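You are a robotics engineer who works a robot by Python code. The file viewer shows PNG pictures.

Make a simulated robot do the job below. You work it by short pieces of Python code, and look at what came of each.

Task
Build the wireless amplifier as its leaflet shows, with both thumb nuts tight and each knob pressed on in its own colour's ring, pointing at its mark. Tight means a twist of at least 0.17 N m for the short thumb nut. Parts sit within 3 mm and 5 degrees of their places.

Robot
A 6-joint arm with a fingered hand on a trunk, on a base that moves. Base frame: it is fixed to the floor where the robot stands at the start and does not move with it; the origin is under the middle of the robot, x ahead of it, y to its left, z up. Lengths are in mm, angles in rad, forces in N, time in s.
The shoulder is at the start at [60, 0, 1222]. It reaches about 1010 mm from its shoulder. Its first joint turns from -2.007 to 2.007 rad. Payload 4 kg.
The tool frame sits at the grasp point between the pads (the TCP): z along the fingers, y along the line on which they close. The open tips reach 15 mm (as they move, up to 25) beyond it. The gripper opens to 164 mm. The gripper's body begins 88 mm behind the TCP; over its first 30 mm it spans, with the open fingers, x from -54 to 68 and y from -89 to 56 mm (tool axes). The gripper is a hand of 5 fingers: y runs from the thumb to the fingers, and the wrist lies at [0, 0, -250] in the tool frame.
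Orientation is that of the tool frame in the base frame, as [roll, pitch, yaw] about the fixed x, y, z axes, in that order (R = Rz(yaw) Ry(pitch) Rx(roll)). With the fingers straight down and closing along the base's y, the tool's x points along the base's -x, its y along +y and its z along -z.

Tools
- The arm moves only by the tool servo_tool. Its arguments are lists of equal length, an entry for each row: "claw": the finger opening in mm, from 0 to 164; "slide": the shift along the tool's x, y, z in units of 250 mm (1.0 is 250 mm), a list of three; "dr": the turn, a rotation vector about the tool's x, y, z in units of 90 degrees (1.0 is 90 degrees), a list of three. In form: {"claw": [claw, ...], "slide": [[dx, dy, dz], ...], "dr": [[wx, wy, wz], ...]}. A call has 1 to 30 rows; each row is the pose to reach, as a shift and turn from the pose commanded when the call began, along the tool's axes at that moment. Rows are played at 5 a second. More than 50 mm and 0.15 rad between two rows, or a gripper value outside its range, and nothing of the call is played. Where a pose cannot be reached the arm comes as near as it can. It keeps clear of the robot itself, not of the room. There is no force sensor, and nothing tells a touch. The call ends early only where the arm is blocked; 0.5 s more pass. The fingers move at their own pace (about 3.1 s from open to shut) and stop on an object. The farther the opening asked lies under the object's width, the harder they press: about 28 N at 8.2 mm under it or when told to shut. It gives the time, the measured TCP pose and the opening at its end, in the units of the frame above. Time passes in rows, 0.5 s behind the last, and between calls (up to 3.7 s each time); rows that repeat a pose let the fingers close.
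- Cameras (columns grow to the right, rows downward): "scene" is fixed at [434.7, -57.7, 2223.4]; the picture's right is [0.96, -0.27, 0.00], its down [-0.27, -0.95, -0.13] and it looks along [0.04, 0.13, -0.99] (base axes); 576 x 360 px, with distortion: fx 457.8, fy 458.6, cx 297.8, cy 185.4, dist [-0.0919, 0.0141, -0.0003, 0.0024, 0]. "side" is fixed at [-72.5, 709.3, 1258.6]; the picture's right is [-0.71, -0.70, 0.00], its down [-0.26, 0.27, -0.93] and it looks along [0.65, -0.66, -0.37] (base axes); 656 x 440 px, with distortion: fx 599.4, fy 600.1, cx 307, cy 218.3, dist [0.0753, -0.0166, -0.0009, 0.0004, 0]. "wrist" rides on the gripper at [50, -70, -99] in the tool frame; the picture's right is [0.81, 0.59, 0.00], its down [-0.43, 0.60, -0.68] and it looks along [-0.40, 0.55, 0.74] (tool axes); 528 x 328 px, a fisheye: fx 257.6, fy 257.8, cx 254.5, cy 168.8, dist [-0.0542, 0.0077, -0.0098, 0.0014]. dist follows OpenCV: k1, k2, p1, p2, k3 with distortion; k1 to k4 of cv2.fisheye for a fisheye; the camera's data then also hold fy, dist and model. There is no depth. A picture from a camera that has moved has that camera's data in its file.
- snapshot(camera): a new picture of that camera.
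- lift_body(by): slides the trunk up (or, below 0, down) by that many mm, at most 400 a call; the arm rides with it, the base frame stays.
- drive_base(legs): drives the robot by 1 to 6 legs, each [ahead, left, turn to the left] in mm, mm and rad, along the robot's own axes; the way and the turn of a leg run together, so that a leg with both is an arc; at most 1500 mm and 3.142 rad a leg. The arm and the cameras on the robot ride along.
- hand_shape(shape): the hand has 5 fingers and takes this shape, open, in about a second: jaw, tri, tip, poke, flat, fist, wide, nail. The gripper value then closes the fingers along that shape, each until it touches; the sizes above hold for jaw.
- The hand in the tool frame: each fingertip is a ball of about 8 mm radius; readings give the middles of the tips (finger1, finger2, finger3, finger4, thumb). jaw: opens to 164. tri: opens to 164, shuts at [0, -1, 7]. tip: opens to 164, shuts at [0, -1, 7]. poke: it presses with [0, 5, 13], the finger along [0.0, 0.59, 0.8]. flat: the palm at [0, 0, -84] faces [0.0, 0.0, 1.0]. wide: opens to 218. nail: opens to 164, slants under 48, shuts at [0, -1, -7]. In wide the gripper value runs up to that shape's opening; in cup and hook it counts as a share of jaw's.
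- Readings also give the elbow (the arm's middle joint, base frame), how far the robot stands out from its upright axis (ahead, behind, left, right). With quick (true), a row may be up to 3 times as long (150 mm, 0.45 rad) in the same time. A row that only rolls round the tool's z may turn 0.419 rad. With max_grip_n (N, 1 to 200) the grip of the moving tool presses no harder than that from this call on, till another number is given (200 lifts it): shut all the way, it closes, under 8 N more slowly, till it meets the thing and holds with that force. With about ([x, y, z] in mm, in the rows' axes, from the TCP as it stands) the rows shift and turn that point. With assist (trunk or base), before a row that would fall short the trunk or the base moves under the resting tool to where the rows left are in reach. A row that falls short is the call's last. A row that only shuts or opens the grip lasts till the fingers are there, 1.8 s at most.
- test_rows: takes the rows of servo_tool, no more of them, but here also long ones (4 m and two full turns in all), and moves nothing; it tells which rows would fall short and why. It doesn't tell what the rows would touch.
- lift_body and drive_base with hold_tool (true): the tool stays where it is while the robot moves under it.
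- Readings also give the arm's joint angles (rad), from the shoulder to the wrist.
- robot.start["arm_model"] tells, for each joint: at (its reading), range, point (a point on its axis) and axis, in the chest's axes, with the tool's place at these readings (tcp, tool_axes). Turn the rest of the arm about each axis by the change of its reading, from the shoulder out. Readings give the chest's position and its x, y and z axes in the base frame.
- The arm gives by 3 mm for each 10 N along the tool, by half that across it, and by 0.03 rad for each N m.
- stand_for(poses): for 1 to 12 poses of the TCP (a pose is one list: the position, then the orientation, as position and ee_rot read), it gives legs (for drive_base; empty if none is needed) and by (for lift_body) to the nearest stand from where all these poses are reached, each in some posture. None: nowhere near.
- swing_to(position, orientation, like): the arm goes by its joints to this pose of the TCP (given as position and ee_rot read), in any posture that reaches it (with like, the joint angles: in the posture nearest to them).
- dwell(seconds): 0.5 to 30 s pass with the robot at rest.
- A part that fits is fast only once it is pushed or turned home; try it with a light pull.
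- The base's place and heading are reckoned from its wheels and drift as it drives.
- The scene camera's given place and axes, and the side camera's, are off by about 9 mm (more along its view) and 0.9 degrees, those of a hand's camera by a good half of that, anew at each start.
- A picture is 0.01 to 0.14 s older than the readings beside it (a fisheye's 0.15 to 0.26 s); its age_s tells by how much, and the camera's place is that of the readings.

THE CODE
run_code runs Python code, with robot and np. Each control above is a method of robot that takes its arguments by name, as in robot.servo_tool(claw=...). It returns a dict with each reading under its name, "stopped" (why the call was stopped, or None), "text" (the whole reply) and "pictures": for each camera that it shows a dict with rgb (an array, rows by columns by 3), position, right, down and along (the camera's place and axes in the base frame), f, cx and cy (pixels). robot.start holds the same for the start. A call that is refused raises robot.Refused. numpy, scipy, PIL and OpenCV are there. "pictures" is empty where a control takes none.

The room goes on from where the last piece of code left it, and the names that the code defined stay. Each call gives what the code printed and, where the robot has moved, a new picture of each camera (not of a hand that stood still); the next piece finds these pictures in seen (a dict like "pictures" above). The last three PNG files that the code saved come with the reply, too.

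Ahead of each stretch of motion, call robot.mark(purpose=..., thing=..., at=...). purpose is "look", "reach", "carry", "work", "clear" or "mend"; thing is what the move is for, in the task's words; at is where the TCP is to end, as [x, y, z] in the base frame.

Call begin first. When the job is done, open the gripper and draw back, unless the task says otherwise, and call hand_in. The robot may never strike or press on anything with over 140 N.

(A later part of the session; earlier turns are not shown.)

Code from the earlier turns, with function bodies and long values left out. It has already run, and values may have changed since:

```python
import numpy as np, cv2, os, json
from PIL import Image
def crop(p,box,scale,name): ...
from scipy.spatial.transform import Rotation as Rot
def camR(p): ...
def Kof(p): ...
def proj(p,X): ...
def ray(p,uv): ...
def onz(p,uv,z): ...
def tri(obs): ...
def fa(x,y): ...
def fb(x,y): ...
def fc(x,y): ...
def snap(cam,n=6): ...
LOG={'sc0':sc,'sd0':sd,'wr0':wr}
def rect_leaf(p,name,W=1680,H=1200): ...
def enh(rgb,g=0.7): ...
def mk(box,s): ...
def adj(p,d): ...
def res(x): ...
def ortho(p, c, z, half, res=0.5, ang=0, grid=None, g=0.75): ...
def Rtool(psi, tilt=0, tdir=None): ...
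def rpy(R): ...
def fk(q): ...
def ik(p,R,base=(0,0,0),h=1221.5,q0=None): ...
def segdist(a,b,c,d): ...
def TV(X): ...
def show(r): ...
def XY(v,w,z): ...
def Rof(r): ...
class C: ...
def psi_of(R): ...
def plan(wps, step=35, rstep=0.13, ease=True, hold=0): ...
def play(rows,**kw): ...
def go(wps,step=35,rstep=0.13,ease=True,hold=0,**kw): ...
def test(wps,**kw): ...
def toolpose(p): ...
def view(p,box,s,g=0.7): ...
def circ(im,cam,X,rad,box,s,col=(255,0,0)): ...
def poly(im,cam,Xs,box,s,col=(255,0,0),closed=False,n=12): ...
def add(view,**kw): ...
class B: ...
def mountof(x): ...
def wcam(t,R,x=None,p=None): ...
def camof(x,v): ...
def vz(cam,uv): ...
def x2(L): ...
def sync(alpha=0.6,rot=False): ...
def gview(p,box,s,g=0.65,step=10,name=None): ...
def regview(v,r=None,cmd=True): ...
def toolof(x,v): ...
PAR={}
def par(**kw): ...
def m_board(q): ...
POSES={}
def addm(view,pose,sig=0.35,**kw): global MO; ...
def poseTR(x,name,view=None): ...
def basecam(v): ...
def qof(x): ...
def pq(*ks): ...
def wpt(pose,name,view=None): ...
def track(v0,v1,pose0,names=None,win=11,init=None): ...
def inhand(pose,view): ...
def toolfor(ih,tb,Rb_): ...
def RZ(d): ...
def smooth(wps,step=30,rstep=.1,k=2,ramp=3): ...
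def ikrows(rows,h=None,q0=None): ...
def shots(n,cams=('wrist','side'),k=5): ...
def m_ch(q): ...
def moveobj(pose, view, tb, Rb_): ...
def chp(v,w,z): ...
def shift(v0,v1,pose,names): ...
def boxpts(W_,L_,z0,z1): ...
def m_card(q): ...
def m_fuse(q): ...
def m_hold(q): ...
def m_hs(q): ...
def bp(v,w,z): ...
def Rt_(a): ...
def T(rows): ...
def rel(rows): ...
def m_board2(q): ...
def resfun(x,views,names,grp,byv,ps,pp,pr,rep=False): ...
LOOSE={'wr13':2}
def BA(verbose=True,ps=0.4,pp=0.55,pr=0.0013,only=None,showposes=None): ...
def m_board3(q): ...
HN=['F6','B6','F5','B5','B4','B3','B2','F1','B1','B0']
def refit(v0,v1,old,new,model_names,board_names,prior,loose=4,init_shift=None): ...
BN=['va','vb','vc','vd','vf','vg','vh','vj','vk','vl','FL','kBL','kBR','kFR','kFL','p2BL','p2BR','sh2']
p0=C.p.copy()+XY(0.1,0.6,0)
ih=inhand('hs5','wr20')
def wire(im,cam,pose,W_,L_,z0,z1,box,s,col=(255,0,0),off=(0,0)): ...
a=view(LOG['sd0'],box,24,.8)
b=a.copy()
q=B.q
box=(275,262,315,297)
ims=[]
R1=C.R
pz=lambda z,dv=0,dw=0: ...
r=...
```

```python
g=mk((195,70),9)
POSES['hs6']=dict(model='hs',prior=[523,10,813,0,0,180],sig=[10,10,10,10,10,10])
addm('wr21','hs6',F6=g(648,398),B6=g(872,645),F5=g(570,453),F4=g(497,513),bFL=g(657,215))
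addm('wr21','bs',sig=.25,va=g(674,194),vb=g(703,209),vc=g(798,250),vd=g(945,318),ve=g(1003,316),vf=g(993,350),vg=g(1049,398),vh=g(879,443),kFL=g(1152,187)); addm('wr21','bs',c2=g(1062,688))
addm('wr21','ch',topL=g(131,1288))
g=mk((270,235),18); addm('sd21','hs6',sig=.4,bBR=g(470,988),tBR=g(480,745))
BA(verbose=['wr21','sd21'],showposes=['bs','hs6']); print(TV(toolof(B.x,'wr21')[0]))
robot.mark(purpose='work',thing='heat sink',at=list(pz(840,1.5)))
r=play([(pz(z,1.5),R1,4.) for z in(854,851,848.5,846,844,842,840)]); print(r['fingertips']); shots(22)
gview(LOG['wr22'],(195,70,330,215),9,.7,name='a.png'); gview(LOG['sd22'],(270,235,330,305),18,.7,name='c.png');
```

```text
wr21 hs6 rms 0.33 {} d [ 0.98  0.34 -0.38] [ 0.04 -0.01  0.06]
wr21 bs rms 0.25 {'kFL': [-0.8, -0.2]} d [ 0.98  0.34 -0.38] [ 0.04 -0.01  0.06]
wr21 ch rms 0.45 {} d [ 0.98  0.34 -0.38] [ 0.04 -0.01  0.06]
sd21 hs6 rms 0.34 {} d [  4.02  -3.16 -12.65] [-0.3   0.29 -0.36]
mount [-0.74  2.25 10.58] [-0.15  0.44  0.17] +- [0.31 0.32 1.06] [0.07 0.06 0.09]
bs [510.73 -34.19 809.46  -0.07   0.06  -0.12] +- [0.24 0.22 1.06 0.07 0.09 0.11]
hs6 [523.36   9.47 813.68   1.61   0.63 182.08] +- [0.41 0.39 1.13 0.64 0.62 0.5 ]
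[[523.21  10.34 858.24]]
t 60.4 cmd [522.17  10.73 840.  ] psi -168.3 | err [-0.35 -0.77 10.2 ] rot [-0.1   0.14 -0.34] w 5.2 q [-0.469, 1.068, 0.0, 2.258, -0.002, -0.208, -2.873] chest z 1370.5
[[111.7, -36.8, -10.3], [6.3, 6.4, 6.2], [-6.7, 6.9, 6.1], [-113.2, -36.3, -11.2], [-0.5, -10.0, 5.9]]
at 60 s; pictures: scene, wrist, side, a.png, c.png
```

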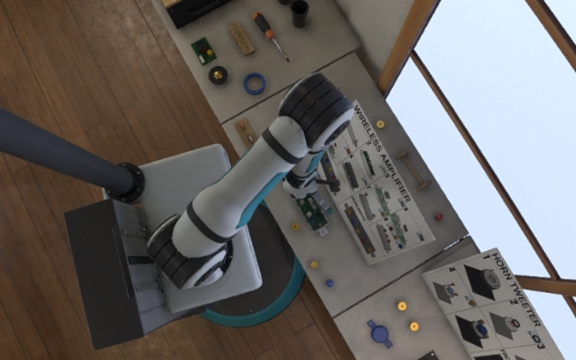

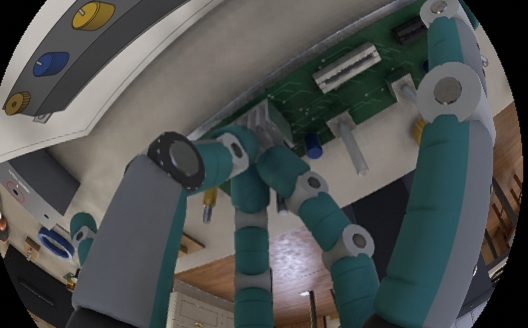

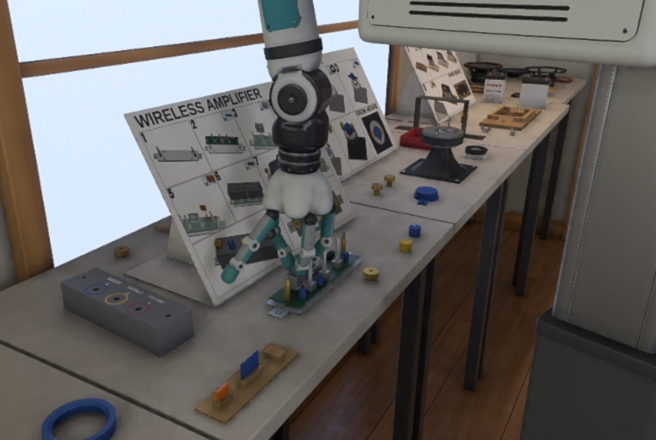

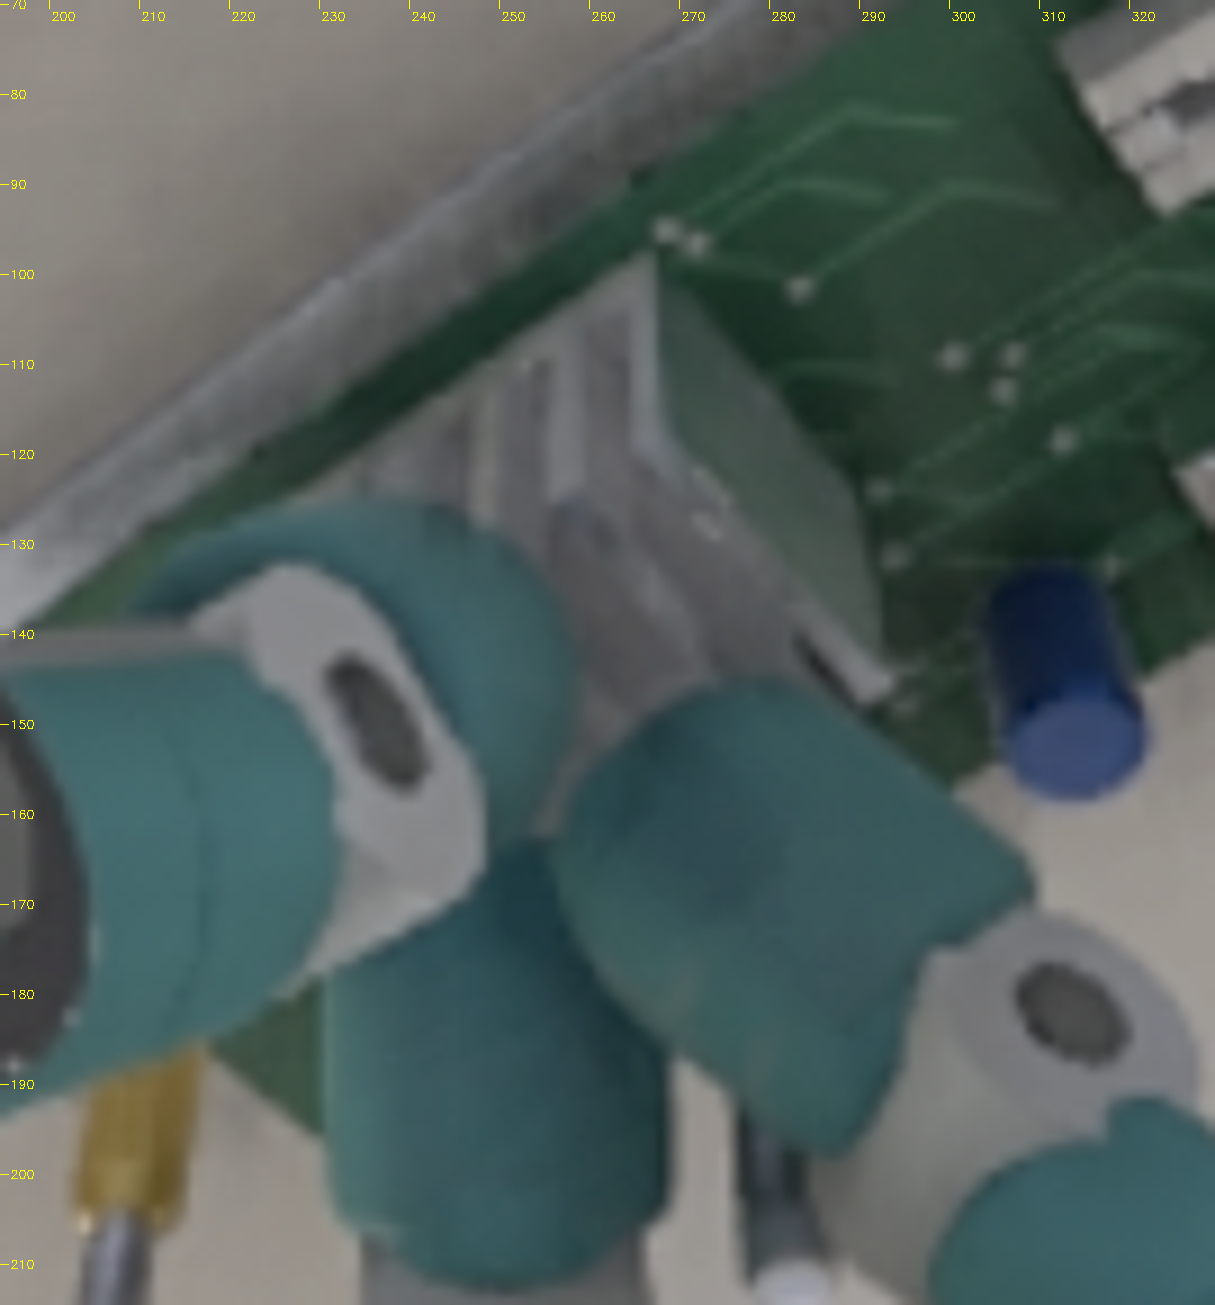

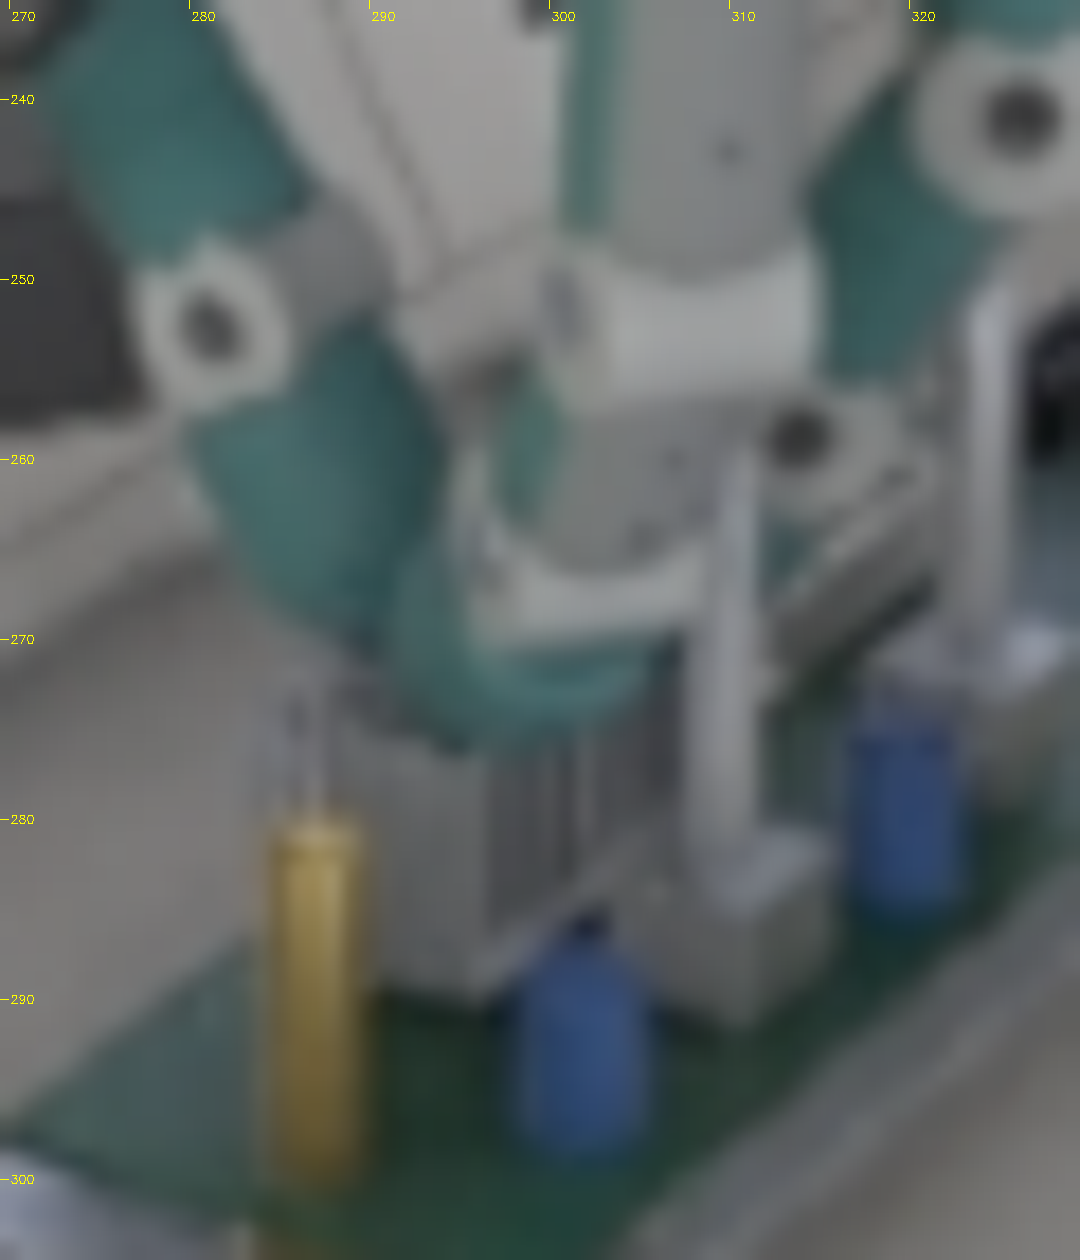

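```python
g=mk((195,70),9); LOOSE['wr22']=8
POSES['hs7']=dict(model='hs',prior=[523,10,812,0,0,180],sig=[10,10,10,2,2,3])
addm('wr22','hs7',sig=.5,F6=g(645,447),B6=g(884,695),F5=g(563,507),bFL=g(655,250))
addm('wr22','bs',sig=.25,va=g(667,230),vb=g(697,243),vc=g(799,288),vd=g(953,356),ve=g(1013,356),vf=g(1003,389),vg=g(1063,440),vh=g(879,489),vi=g(894,557),kFL=g(1166,218)); addm('wr22','bs',c2=g(1078,749))
g=mk((270,235),18); addm('sd22','hs7',sig=.4,bBR=g(470,1004),tBR=g(480,762))
BA(verbose=['wr22','sd22'],showposes=['bs','hs6','hs7']); print(TV(toolof(B.x,'wr22')[0])); pq('chh','sH')
box=(278,262,312,297); ims=[]
for k in('sd14','sd21','sd22'):
    im=view(LOG[k],box,18,.55)
    q=B.q; wire(im,B.cam['sd'],'bs',q['sW'],q['sL'],2,2+q['sH'],box,18,off=(q['hv'],q['hw'])); ims.append(im)
Image.fromarray(np.hstack(ims)).save('b.png')
```

```text
wr22 hs7 rms 0.26 {} d [-0.35  0.56  2.87] [ 0.09  0.13 -0.07]
wr22 bs rms 0.11 {} d [-0.35  0.56  2.87] [ 0.09  0.13 -0.07]
sd22 hs7 rms 0.26 {} d [  4.06  -3.15 -12.72] [-0.3   0.29 -0.36]
mount [-0.73  2.26 10.59] [-0.15  0.43  0.17] +- [0.31 0.32 1.06] [0.07 0.06 0.09]
bs [510.73 -34.2  809.45  -0.07   0.06  -0.12] +- [0.24 0.22 1.06 0.07 0.09 0.11]
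hs6 [523.34   9.47 813.64   1.58   0.58 182.08] +- [0.41 0.39 1.13 0.63 0.62 0.5 ]
hs7 [522.88   9.59 812.19   1.06   0.61 181.86] +- [0.45 0.45 1.14 0.84 0.82 0.6 ]
[[521.83  10.58 849.92]]
{'chh': (1.55, 0.25), 'sH': (21.88, 0.18)}
at 60 s; pictures: b.png
```

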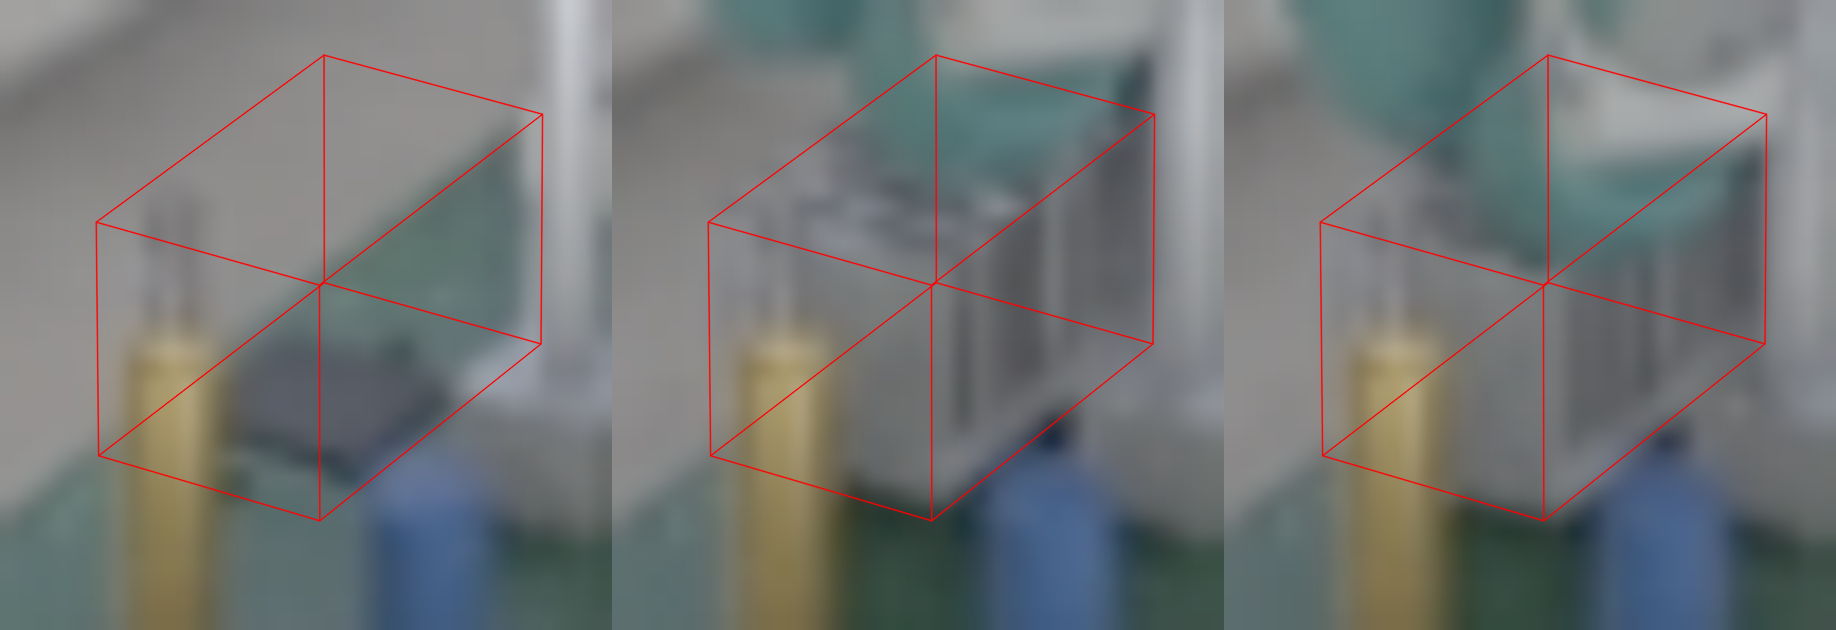

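```python
r=play([(pz(z,1.5),R1,4.) for z in(838.5,837,836)]); print(r['fingertips']); shots(23,k=8)
box=(278,262,312,297); ims=[]
for k in('sd21','sd22','sd23'):
    im=view(LOG[k],box,18,.55)
    q=B.q; wire(im,B.cam['sd'],'bs',q['sW'],q['sL'],2,2+q['sH'],box,18,off=(q['hv'],q['hw'])); ims.append(im)
Image.fromarray(np.hstack(ims)).save('b.png')
Image.fromarray(np.hstack([view(LOG[k],(240,85,320,160),11,.6) for k in('wr22','wr23')])).save('a.png')
shift('wr22','wr23','hs7',None); shift('wr22','wr23','bs',None);shift('sd22','sd23','hs7',None)
```

```text
t 61.5 cmd [522.17  10.73 836.  ] psi -168.3 | err [-0.62 -0.6  14.4 ] rot [-0.1   0.02 -0.4 ] w 3.8 q [-0.471, 1.068, 0.0, 2.258, 0.005, -0.209, -2.876] chest z 1370.4
[[111.7, -36.8, -10.3], [7.6, 6.1, 6.0], [-5.7, 6.2, 5.7], [-113.2, -36.3, -11.2], [-0.5, -10.0, 5.9]]
{'F6': [0.4, -0.6], 'B6': [0.1, -1.1], 'F5': [0.0, -0.3], 'bFL': [0.1, -0.8]}
{'va': [0.1, -0.8], 'vb': [-0.0, -0.9], 'vc': [-0.1, -0.9], 'vd': [-0.1, -0.9], 've': [-0.1, -1.0], 'vf': [-0.1, -1.0], 'vg': [-0.0, -1.0], 'vh': [0.1, -0.7], 'vi': [-0.0, -0.8], 'kFL': [-0.1, -1.0], 'c2': [0.0, -1.0]}
{'bBR': [-0.1, -0.0], 'tBR': [0.1, -0.2]}
at 61 s; pictures: scene, wrist, side, b.png, a.png
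```

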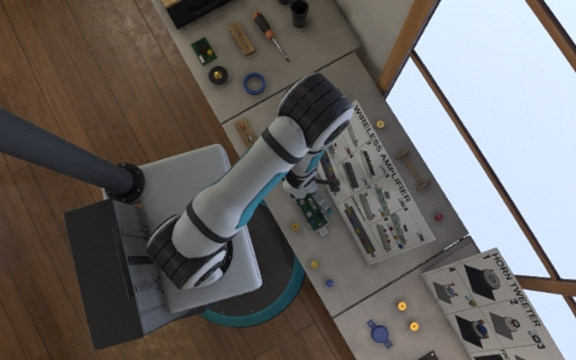

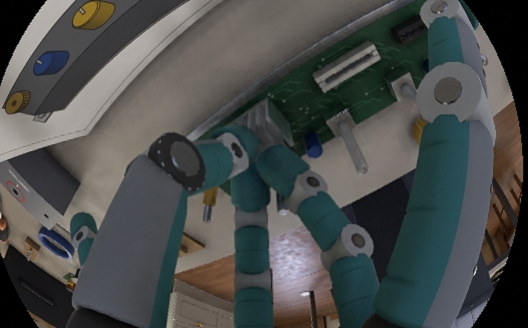

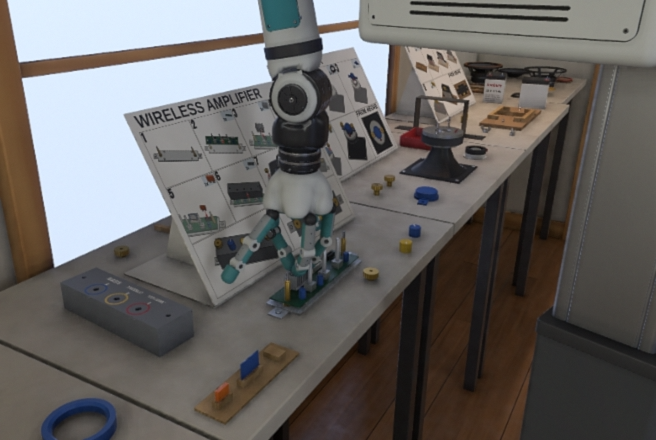

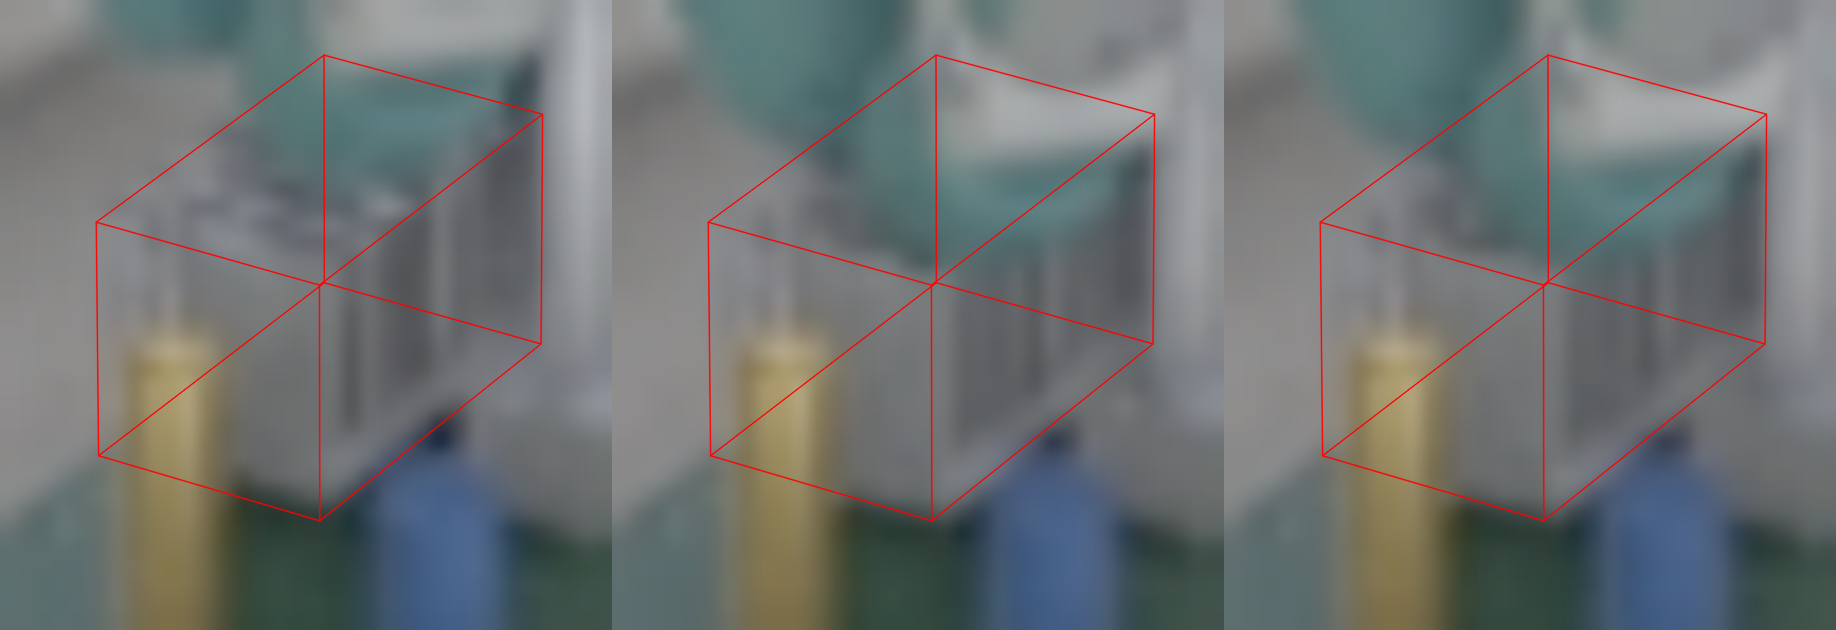

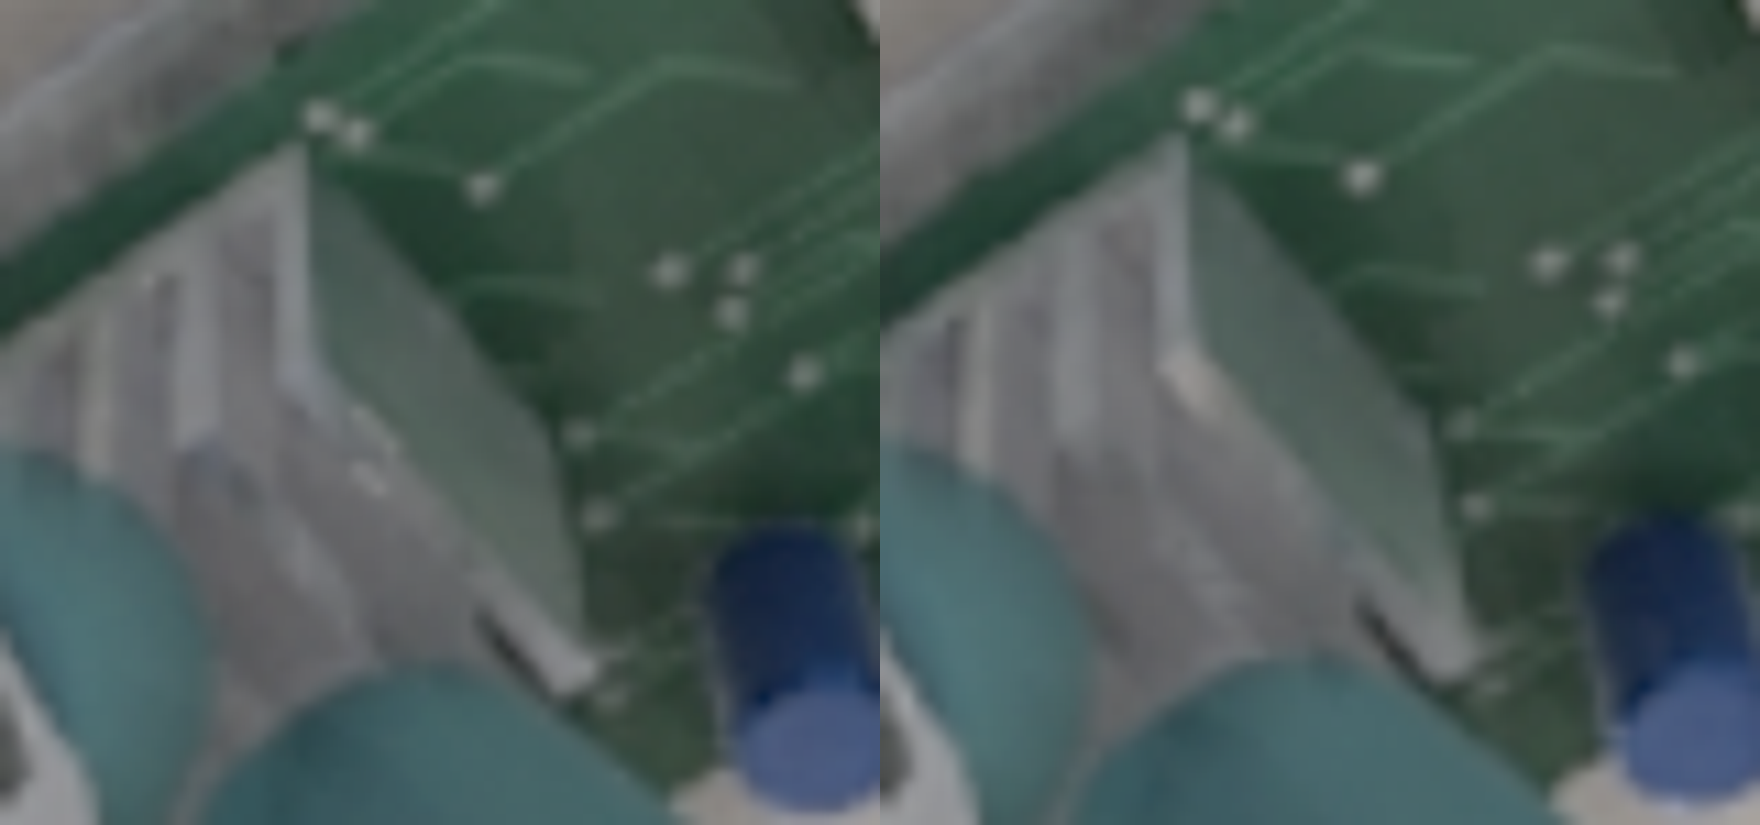

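```python
robot.mark(purpose='work',thing='heat sink',at=list(pz(838,0.3)))
r=play([(pz(844,1.5),R1,4.),(pz(852,1.5),R1,4.),(pz(856,1),R1,18.),(pz(856,.5),R1,34.),(pz(855,.3),R1,36.),(pz(850,.3),R1,36.),(pz(844,.3),R1,36.),(pz(839.5,.3),R1,36.),(pz(838,.3),R1,36.)]); print(r['fingertips']); shots(24,k=8)
gview(LOG['wr24'],(195,85,330,215),10,.7,name='a.png')
box=(278,262,312,297); ims=[]
for k in('sd21','sd23','sd24'):
    im=view(LOG[k],box,18,.55)
    q=B.q; wire(im,B.cam['sd'],'bs',q['sW'],q['sL'],2,2+q['sH'],box,18,off=(q['hv'],q['hw'])); ims.append(im)
Image.fromarray(np.hstack(ims)).save('b.png')
box=(310,82,362,130); im=view(LOG['wr13'],box,22,.6)
for h,col in((0,(255,255,0)),(2,(255,0,0))):
    poly(im,B.cam['wr13'],[bp(q['hv']+a*9,q['hw']+b*9,h) for a,b in((-1,-1),(-1,1),(1,1),(1,-1))],box,22,col,True)
Image.fromarray(im).save('c.png')
```

```text
t 64.2 cmd [520.97  10.73 838.  ] psi -168.3 | err [-0.12 -0.53  0.1 ] rot [ 0.08  0.19 -0.17] w 35.7 q [-0.468, 1.105, 0.0, 2.238, -0.007, -0.227, -2.871] chest z 1370.2
[[111.7, -36.8, -10.3], [14.7, 20.8, 6.3], [-15.0, 21.6, 6.5], [-113.2, -36.3, -11.2], [0.2, -25.8, 6.4]]
at 64 s; pictures: scene, wrist, side, a.png, b.png, c.png
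```

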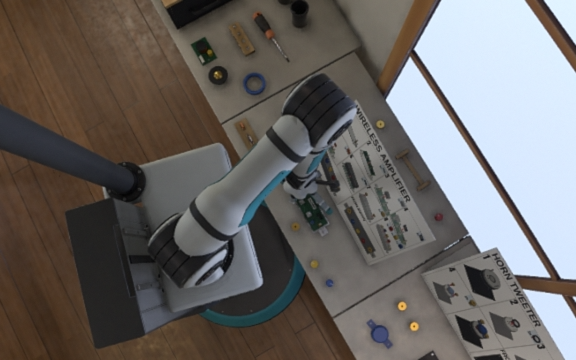

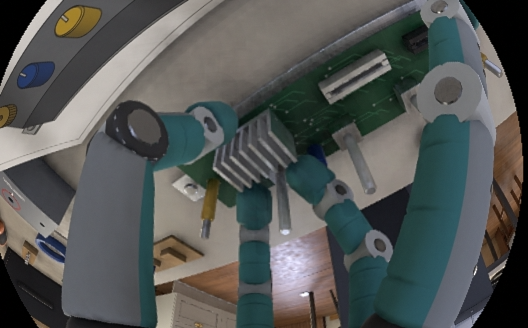

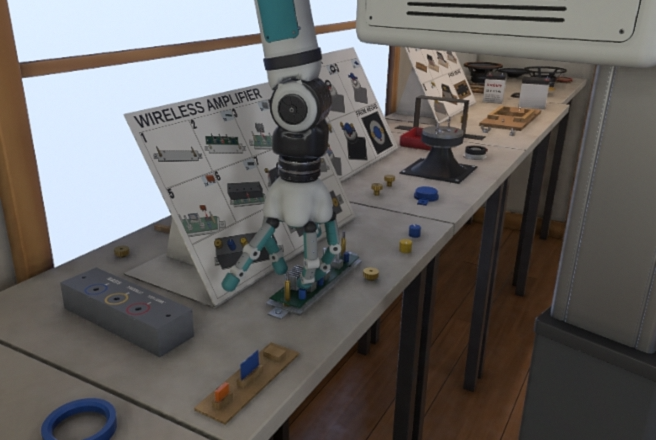

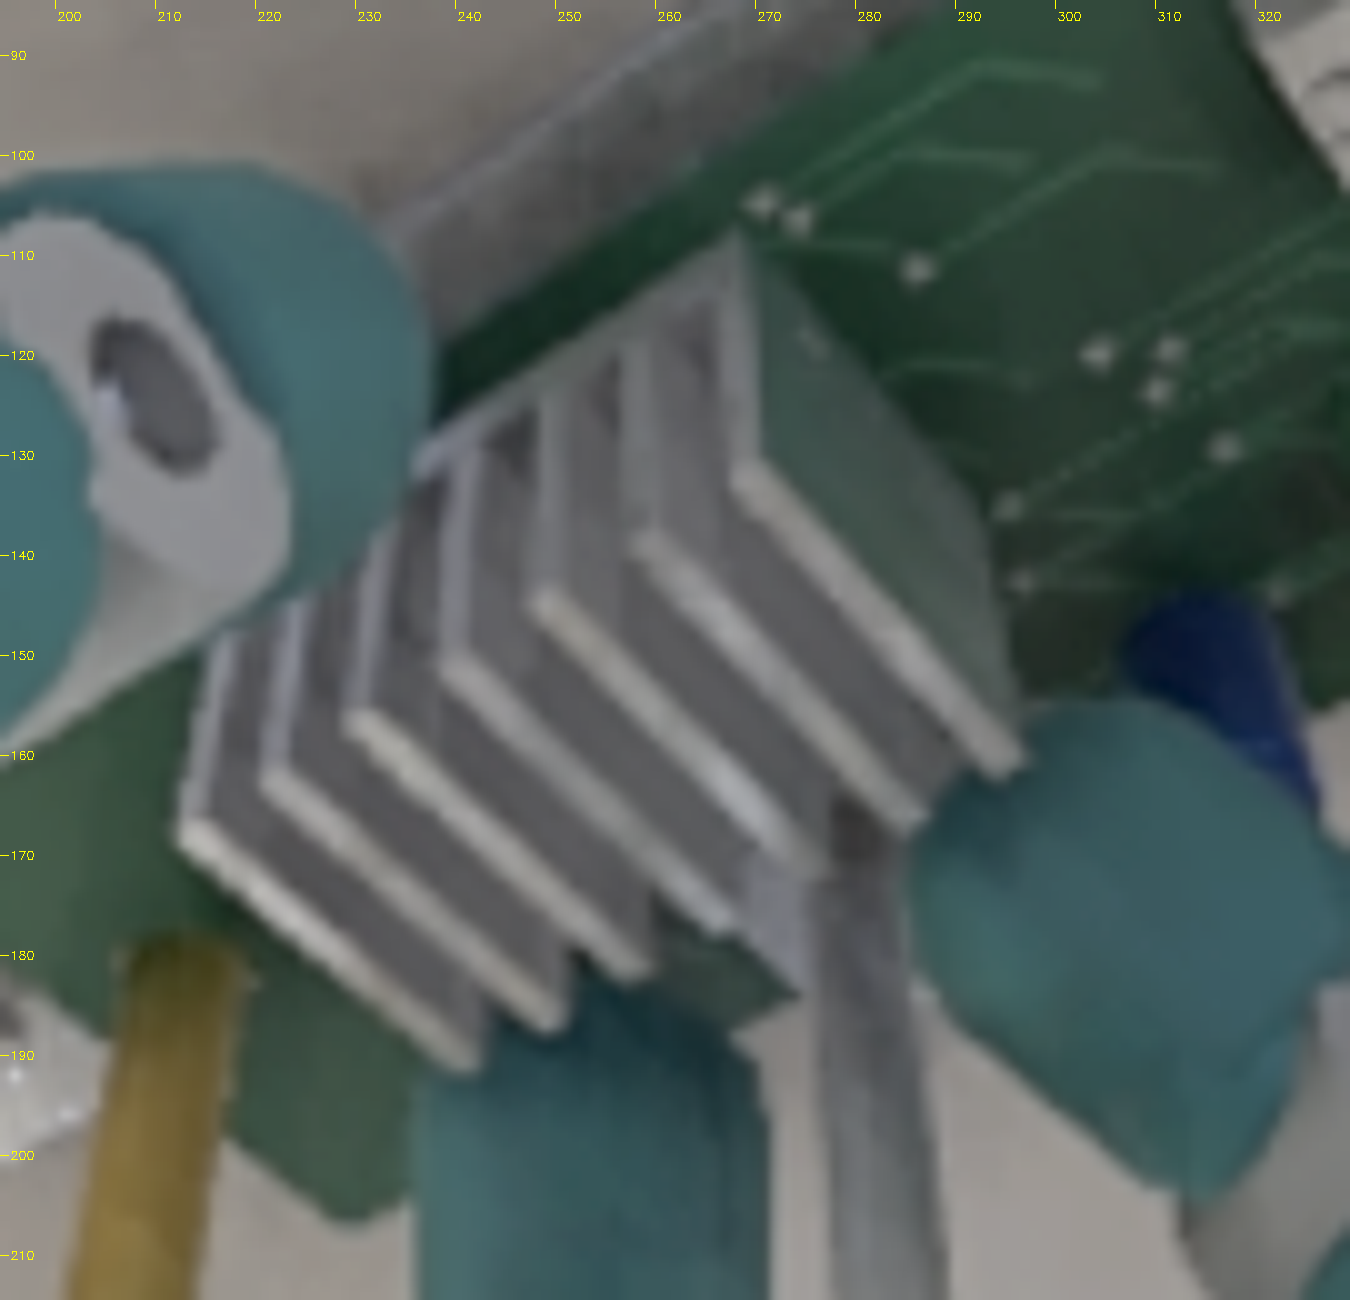

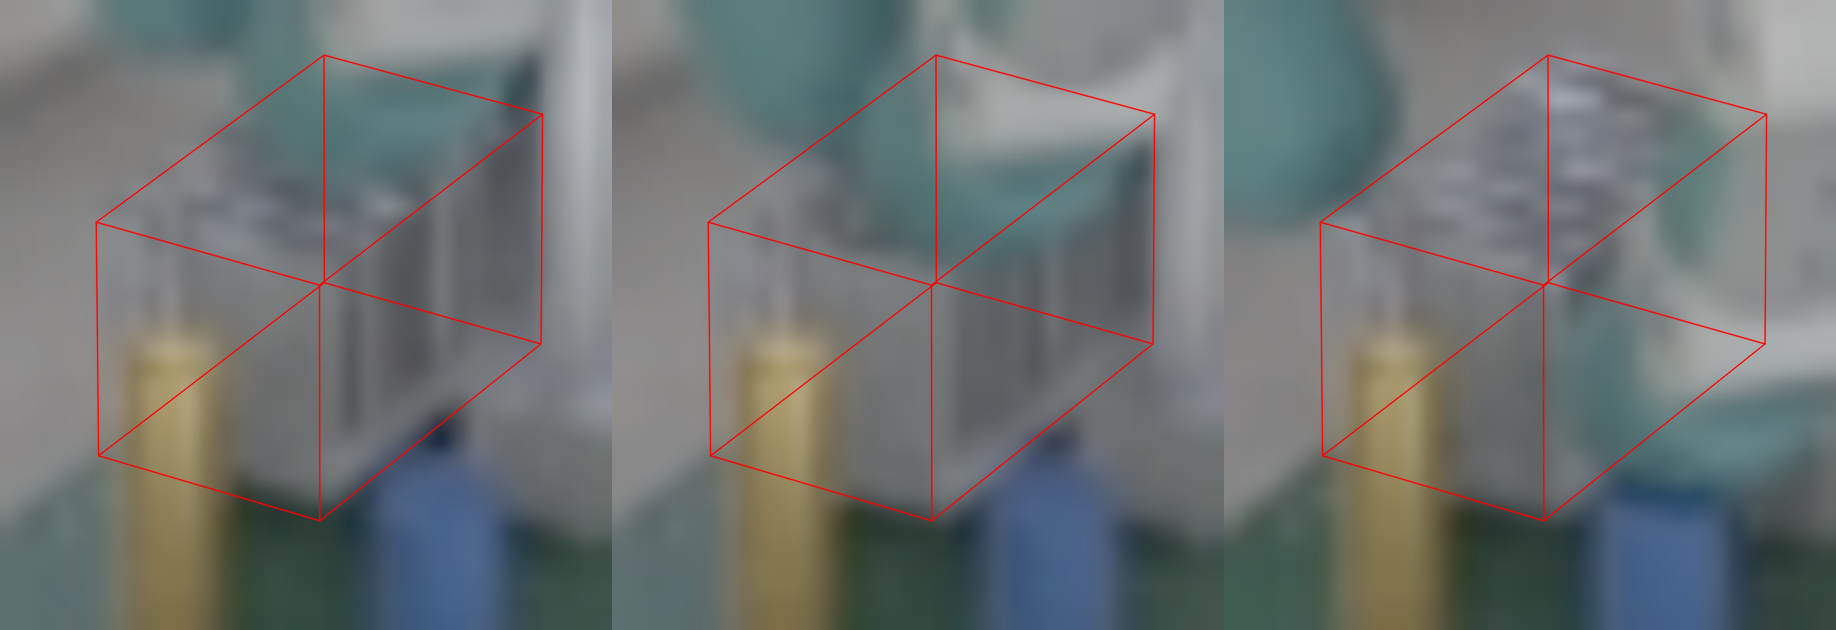

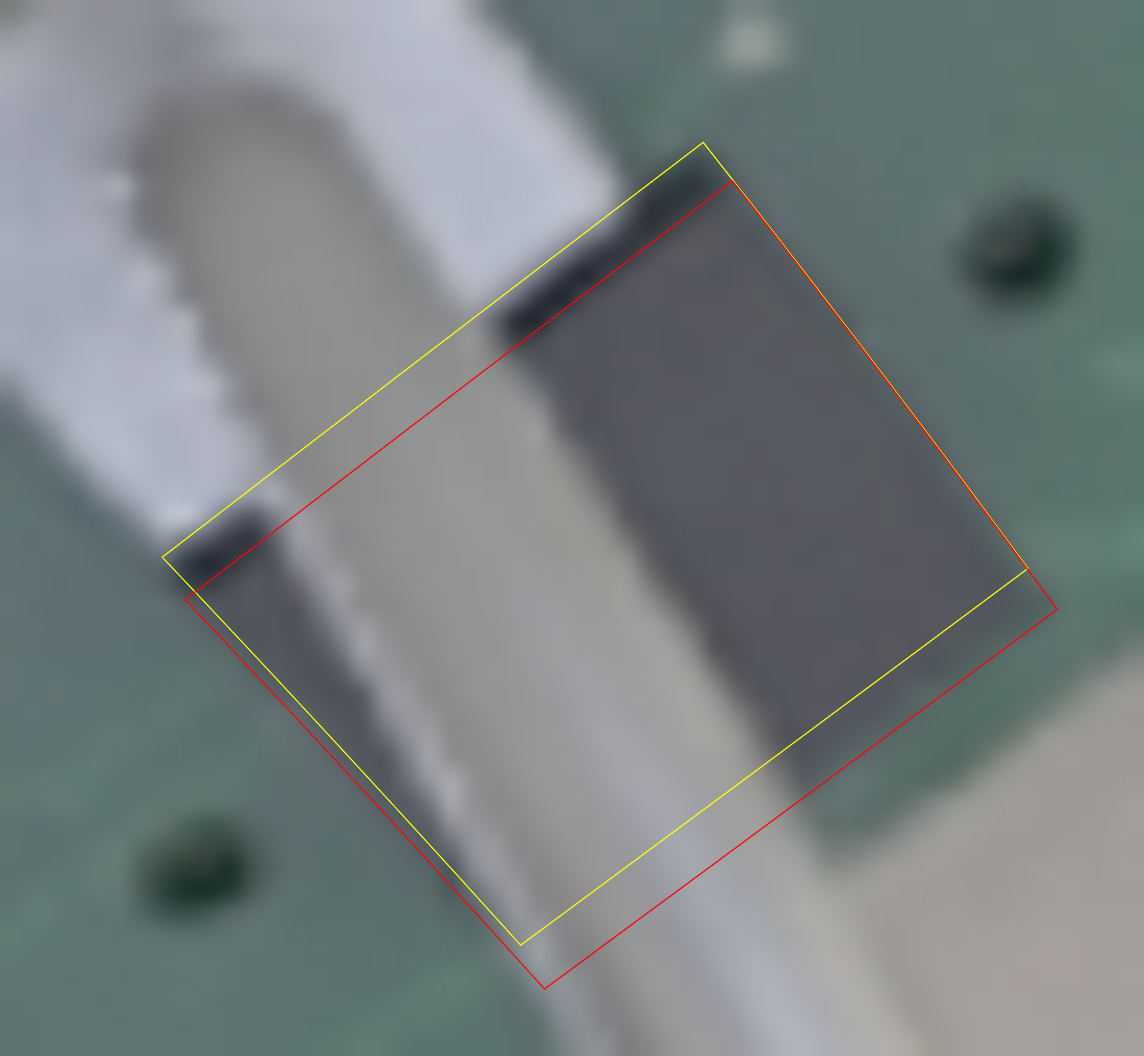

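```python
PAR['chh']=(2,.1); PAR['chs']=(9,.2)
g=mk((195,85),10)
POSES['hs8']=dict(model='hs',prior=[523,10,812,0,0,180],sig=[10,10,10,2,2,3])
addm('wr24','hs8',F6=g(744,468),B6=g(1014,769),F5=g(640,537),B5=g(918,826),F4=g(540,597),B4=g(822,876),F3=g(449,665),B3=g(726,930),F2=g(355,715),B2=g(638,976),F1=g(270,773),B1=g(554,1027),F0=g(183,828),B0=g(470,1070),bFL=g(745,226))
addm('wr24','bs',sig=.25,va=g(764,203),vb=g(799,220),vc=g(917,269),vd=g(1098,354),ve=g(1169,349),vf=g(1158,391),vg=g(1226,449),vh=g(1009,506),vi=g(1022,581)); addm('wr24','bs',FL=g(352,1228))
addm('sd24','hs8',sig=.4,bBR=mk((270,235),18)(470,1004),tFR=mk((278,262),18)(1325-1224,215))
BA(verbose=['wr24','sd24'],showposes=['bs','hs7','hs8'])
r=play([(pz(837,.3),R1,28.),(pz(837,.3),R1,0.),(pz(837,.3),R1,0.)],max_grip_n=8); shots(25,k=4)
r=play([(pz(838.5,.3),R1,0.),(pz(840,.3),R1,0.)]); shots(26,k=4); print(r['fingertips'])
addm('wr25','bs',sig=.3,**track('wr24','wr25','bs',win=7)); 
POSES['hs9']=dict(POSES['hs8']); addm('wr25','hs9',**track('wr24','wr25','hs8'))
print('pull:'); shift('wr25','wr26','bs',None); shift('wr25','wr26','hs9',None)
Image.fromarray(np.hstack([view(LOG[k],(240,85,320,180),11,.6) for k in('wr25','wr26')])).save('a.png')
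Image.fromarray(np.hstack([view(LOG[k],(262,255,322,320),10,.6) for k in('sd24','sd25','sd26')])).save('b.png')
```

```text
wr24 hs8 rms 0.20 {} d [0.81 0.89 0.35] [0.03 0.01 0.03]
wr24 bs rms 0.18 {} d [0.81 0.89 0.35] [0.03 0.01 0.03]
sd24 hs8 rms 0.21 {} d [  3.72  -3.17 -12.73] [-0.31  0.29 -0.35]
mount [-0.79  2.04 10.59] [-0.15  0.43  0.15] +- [0.3  0.3  1.05] [0.07 0.06 0.09]
bs [510.58 -34.3  809.34  -0.1    0.06  -0.12] +- [0.23 0.21 1.05 0.07 0.09 0.11]
hs7 [522.71   9.54 812.09   1.02   0.65 181.8 ] +- [0.45 0.45 1.13 0.84 0.82 0.59]
hs8 [522.84   9.72 811.74   0.39  -0.35 180.42] +- [0.31 0.3  1.1  0.38 0.4  0.26]
t 65.9 cmd [520.97  10.73 837.  ] psi -168.3 | err [ 0.29 -0.53  0.9 ] rot [-0.04  0.31 -0.11] w 29.7 q [-0.468, 1.108, 0.0, 2.234, -0.003, -0.225, -2.875] chest z 1370.2
t 66.8 cmd [520.97  10.73 840.  ] psi -168.3 | err [ 0.2  -0.51  0.9 ] rot [ 0.02  0.25 -0.23] w 28.9 q [-0.469, 1.1, 0.0, 2.243, -0.007, -0.227, -2.871] chest z 1370.2
[[92.8, -29.8, 3.9], [11.6, 16.8, 5.6], [-11.2, 16.6, 4.7], [-99.0, -32.1, 0.1], [-0.6, -19.0, 4.3]]
lost B2 0.81
pull:
{'va': [0.1, -1.7], 'vb': [0.1, -1.8], 'vc': [0.1, -1.9], 'vd': [-0.0, -2.2], 've': [-0.1, -2.4], 'vf': [-0.0, -2.3], 'vg': [0.1, -2.3], 'vh': [0.0, -2.1], 'vi': [0.4, -2.2], 'FL': [0.2, -0.7]}
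lost B1 0.93
lost B0 0.93
{'F6': [1.0, -1.9], 'B6': [1.6, -2.0], 'F5': [1.5, -1.6], 'B5': [1.6, -2.0], 'F4': [1.6, -1.6], 'B4': [0.6, -2.7], 'F3': [1.0, -1.8], 'B3': [0.1, -2.3], 'F2': [1.4, -1.5], 'F1': [1.0, -1.3], 'F0': [1.1, -1.1], 'bFL': [0.1, -1.7]}
at 67 s; pictures: scene, wrist, side, a.png, b.png
```

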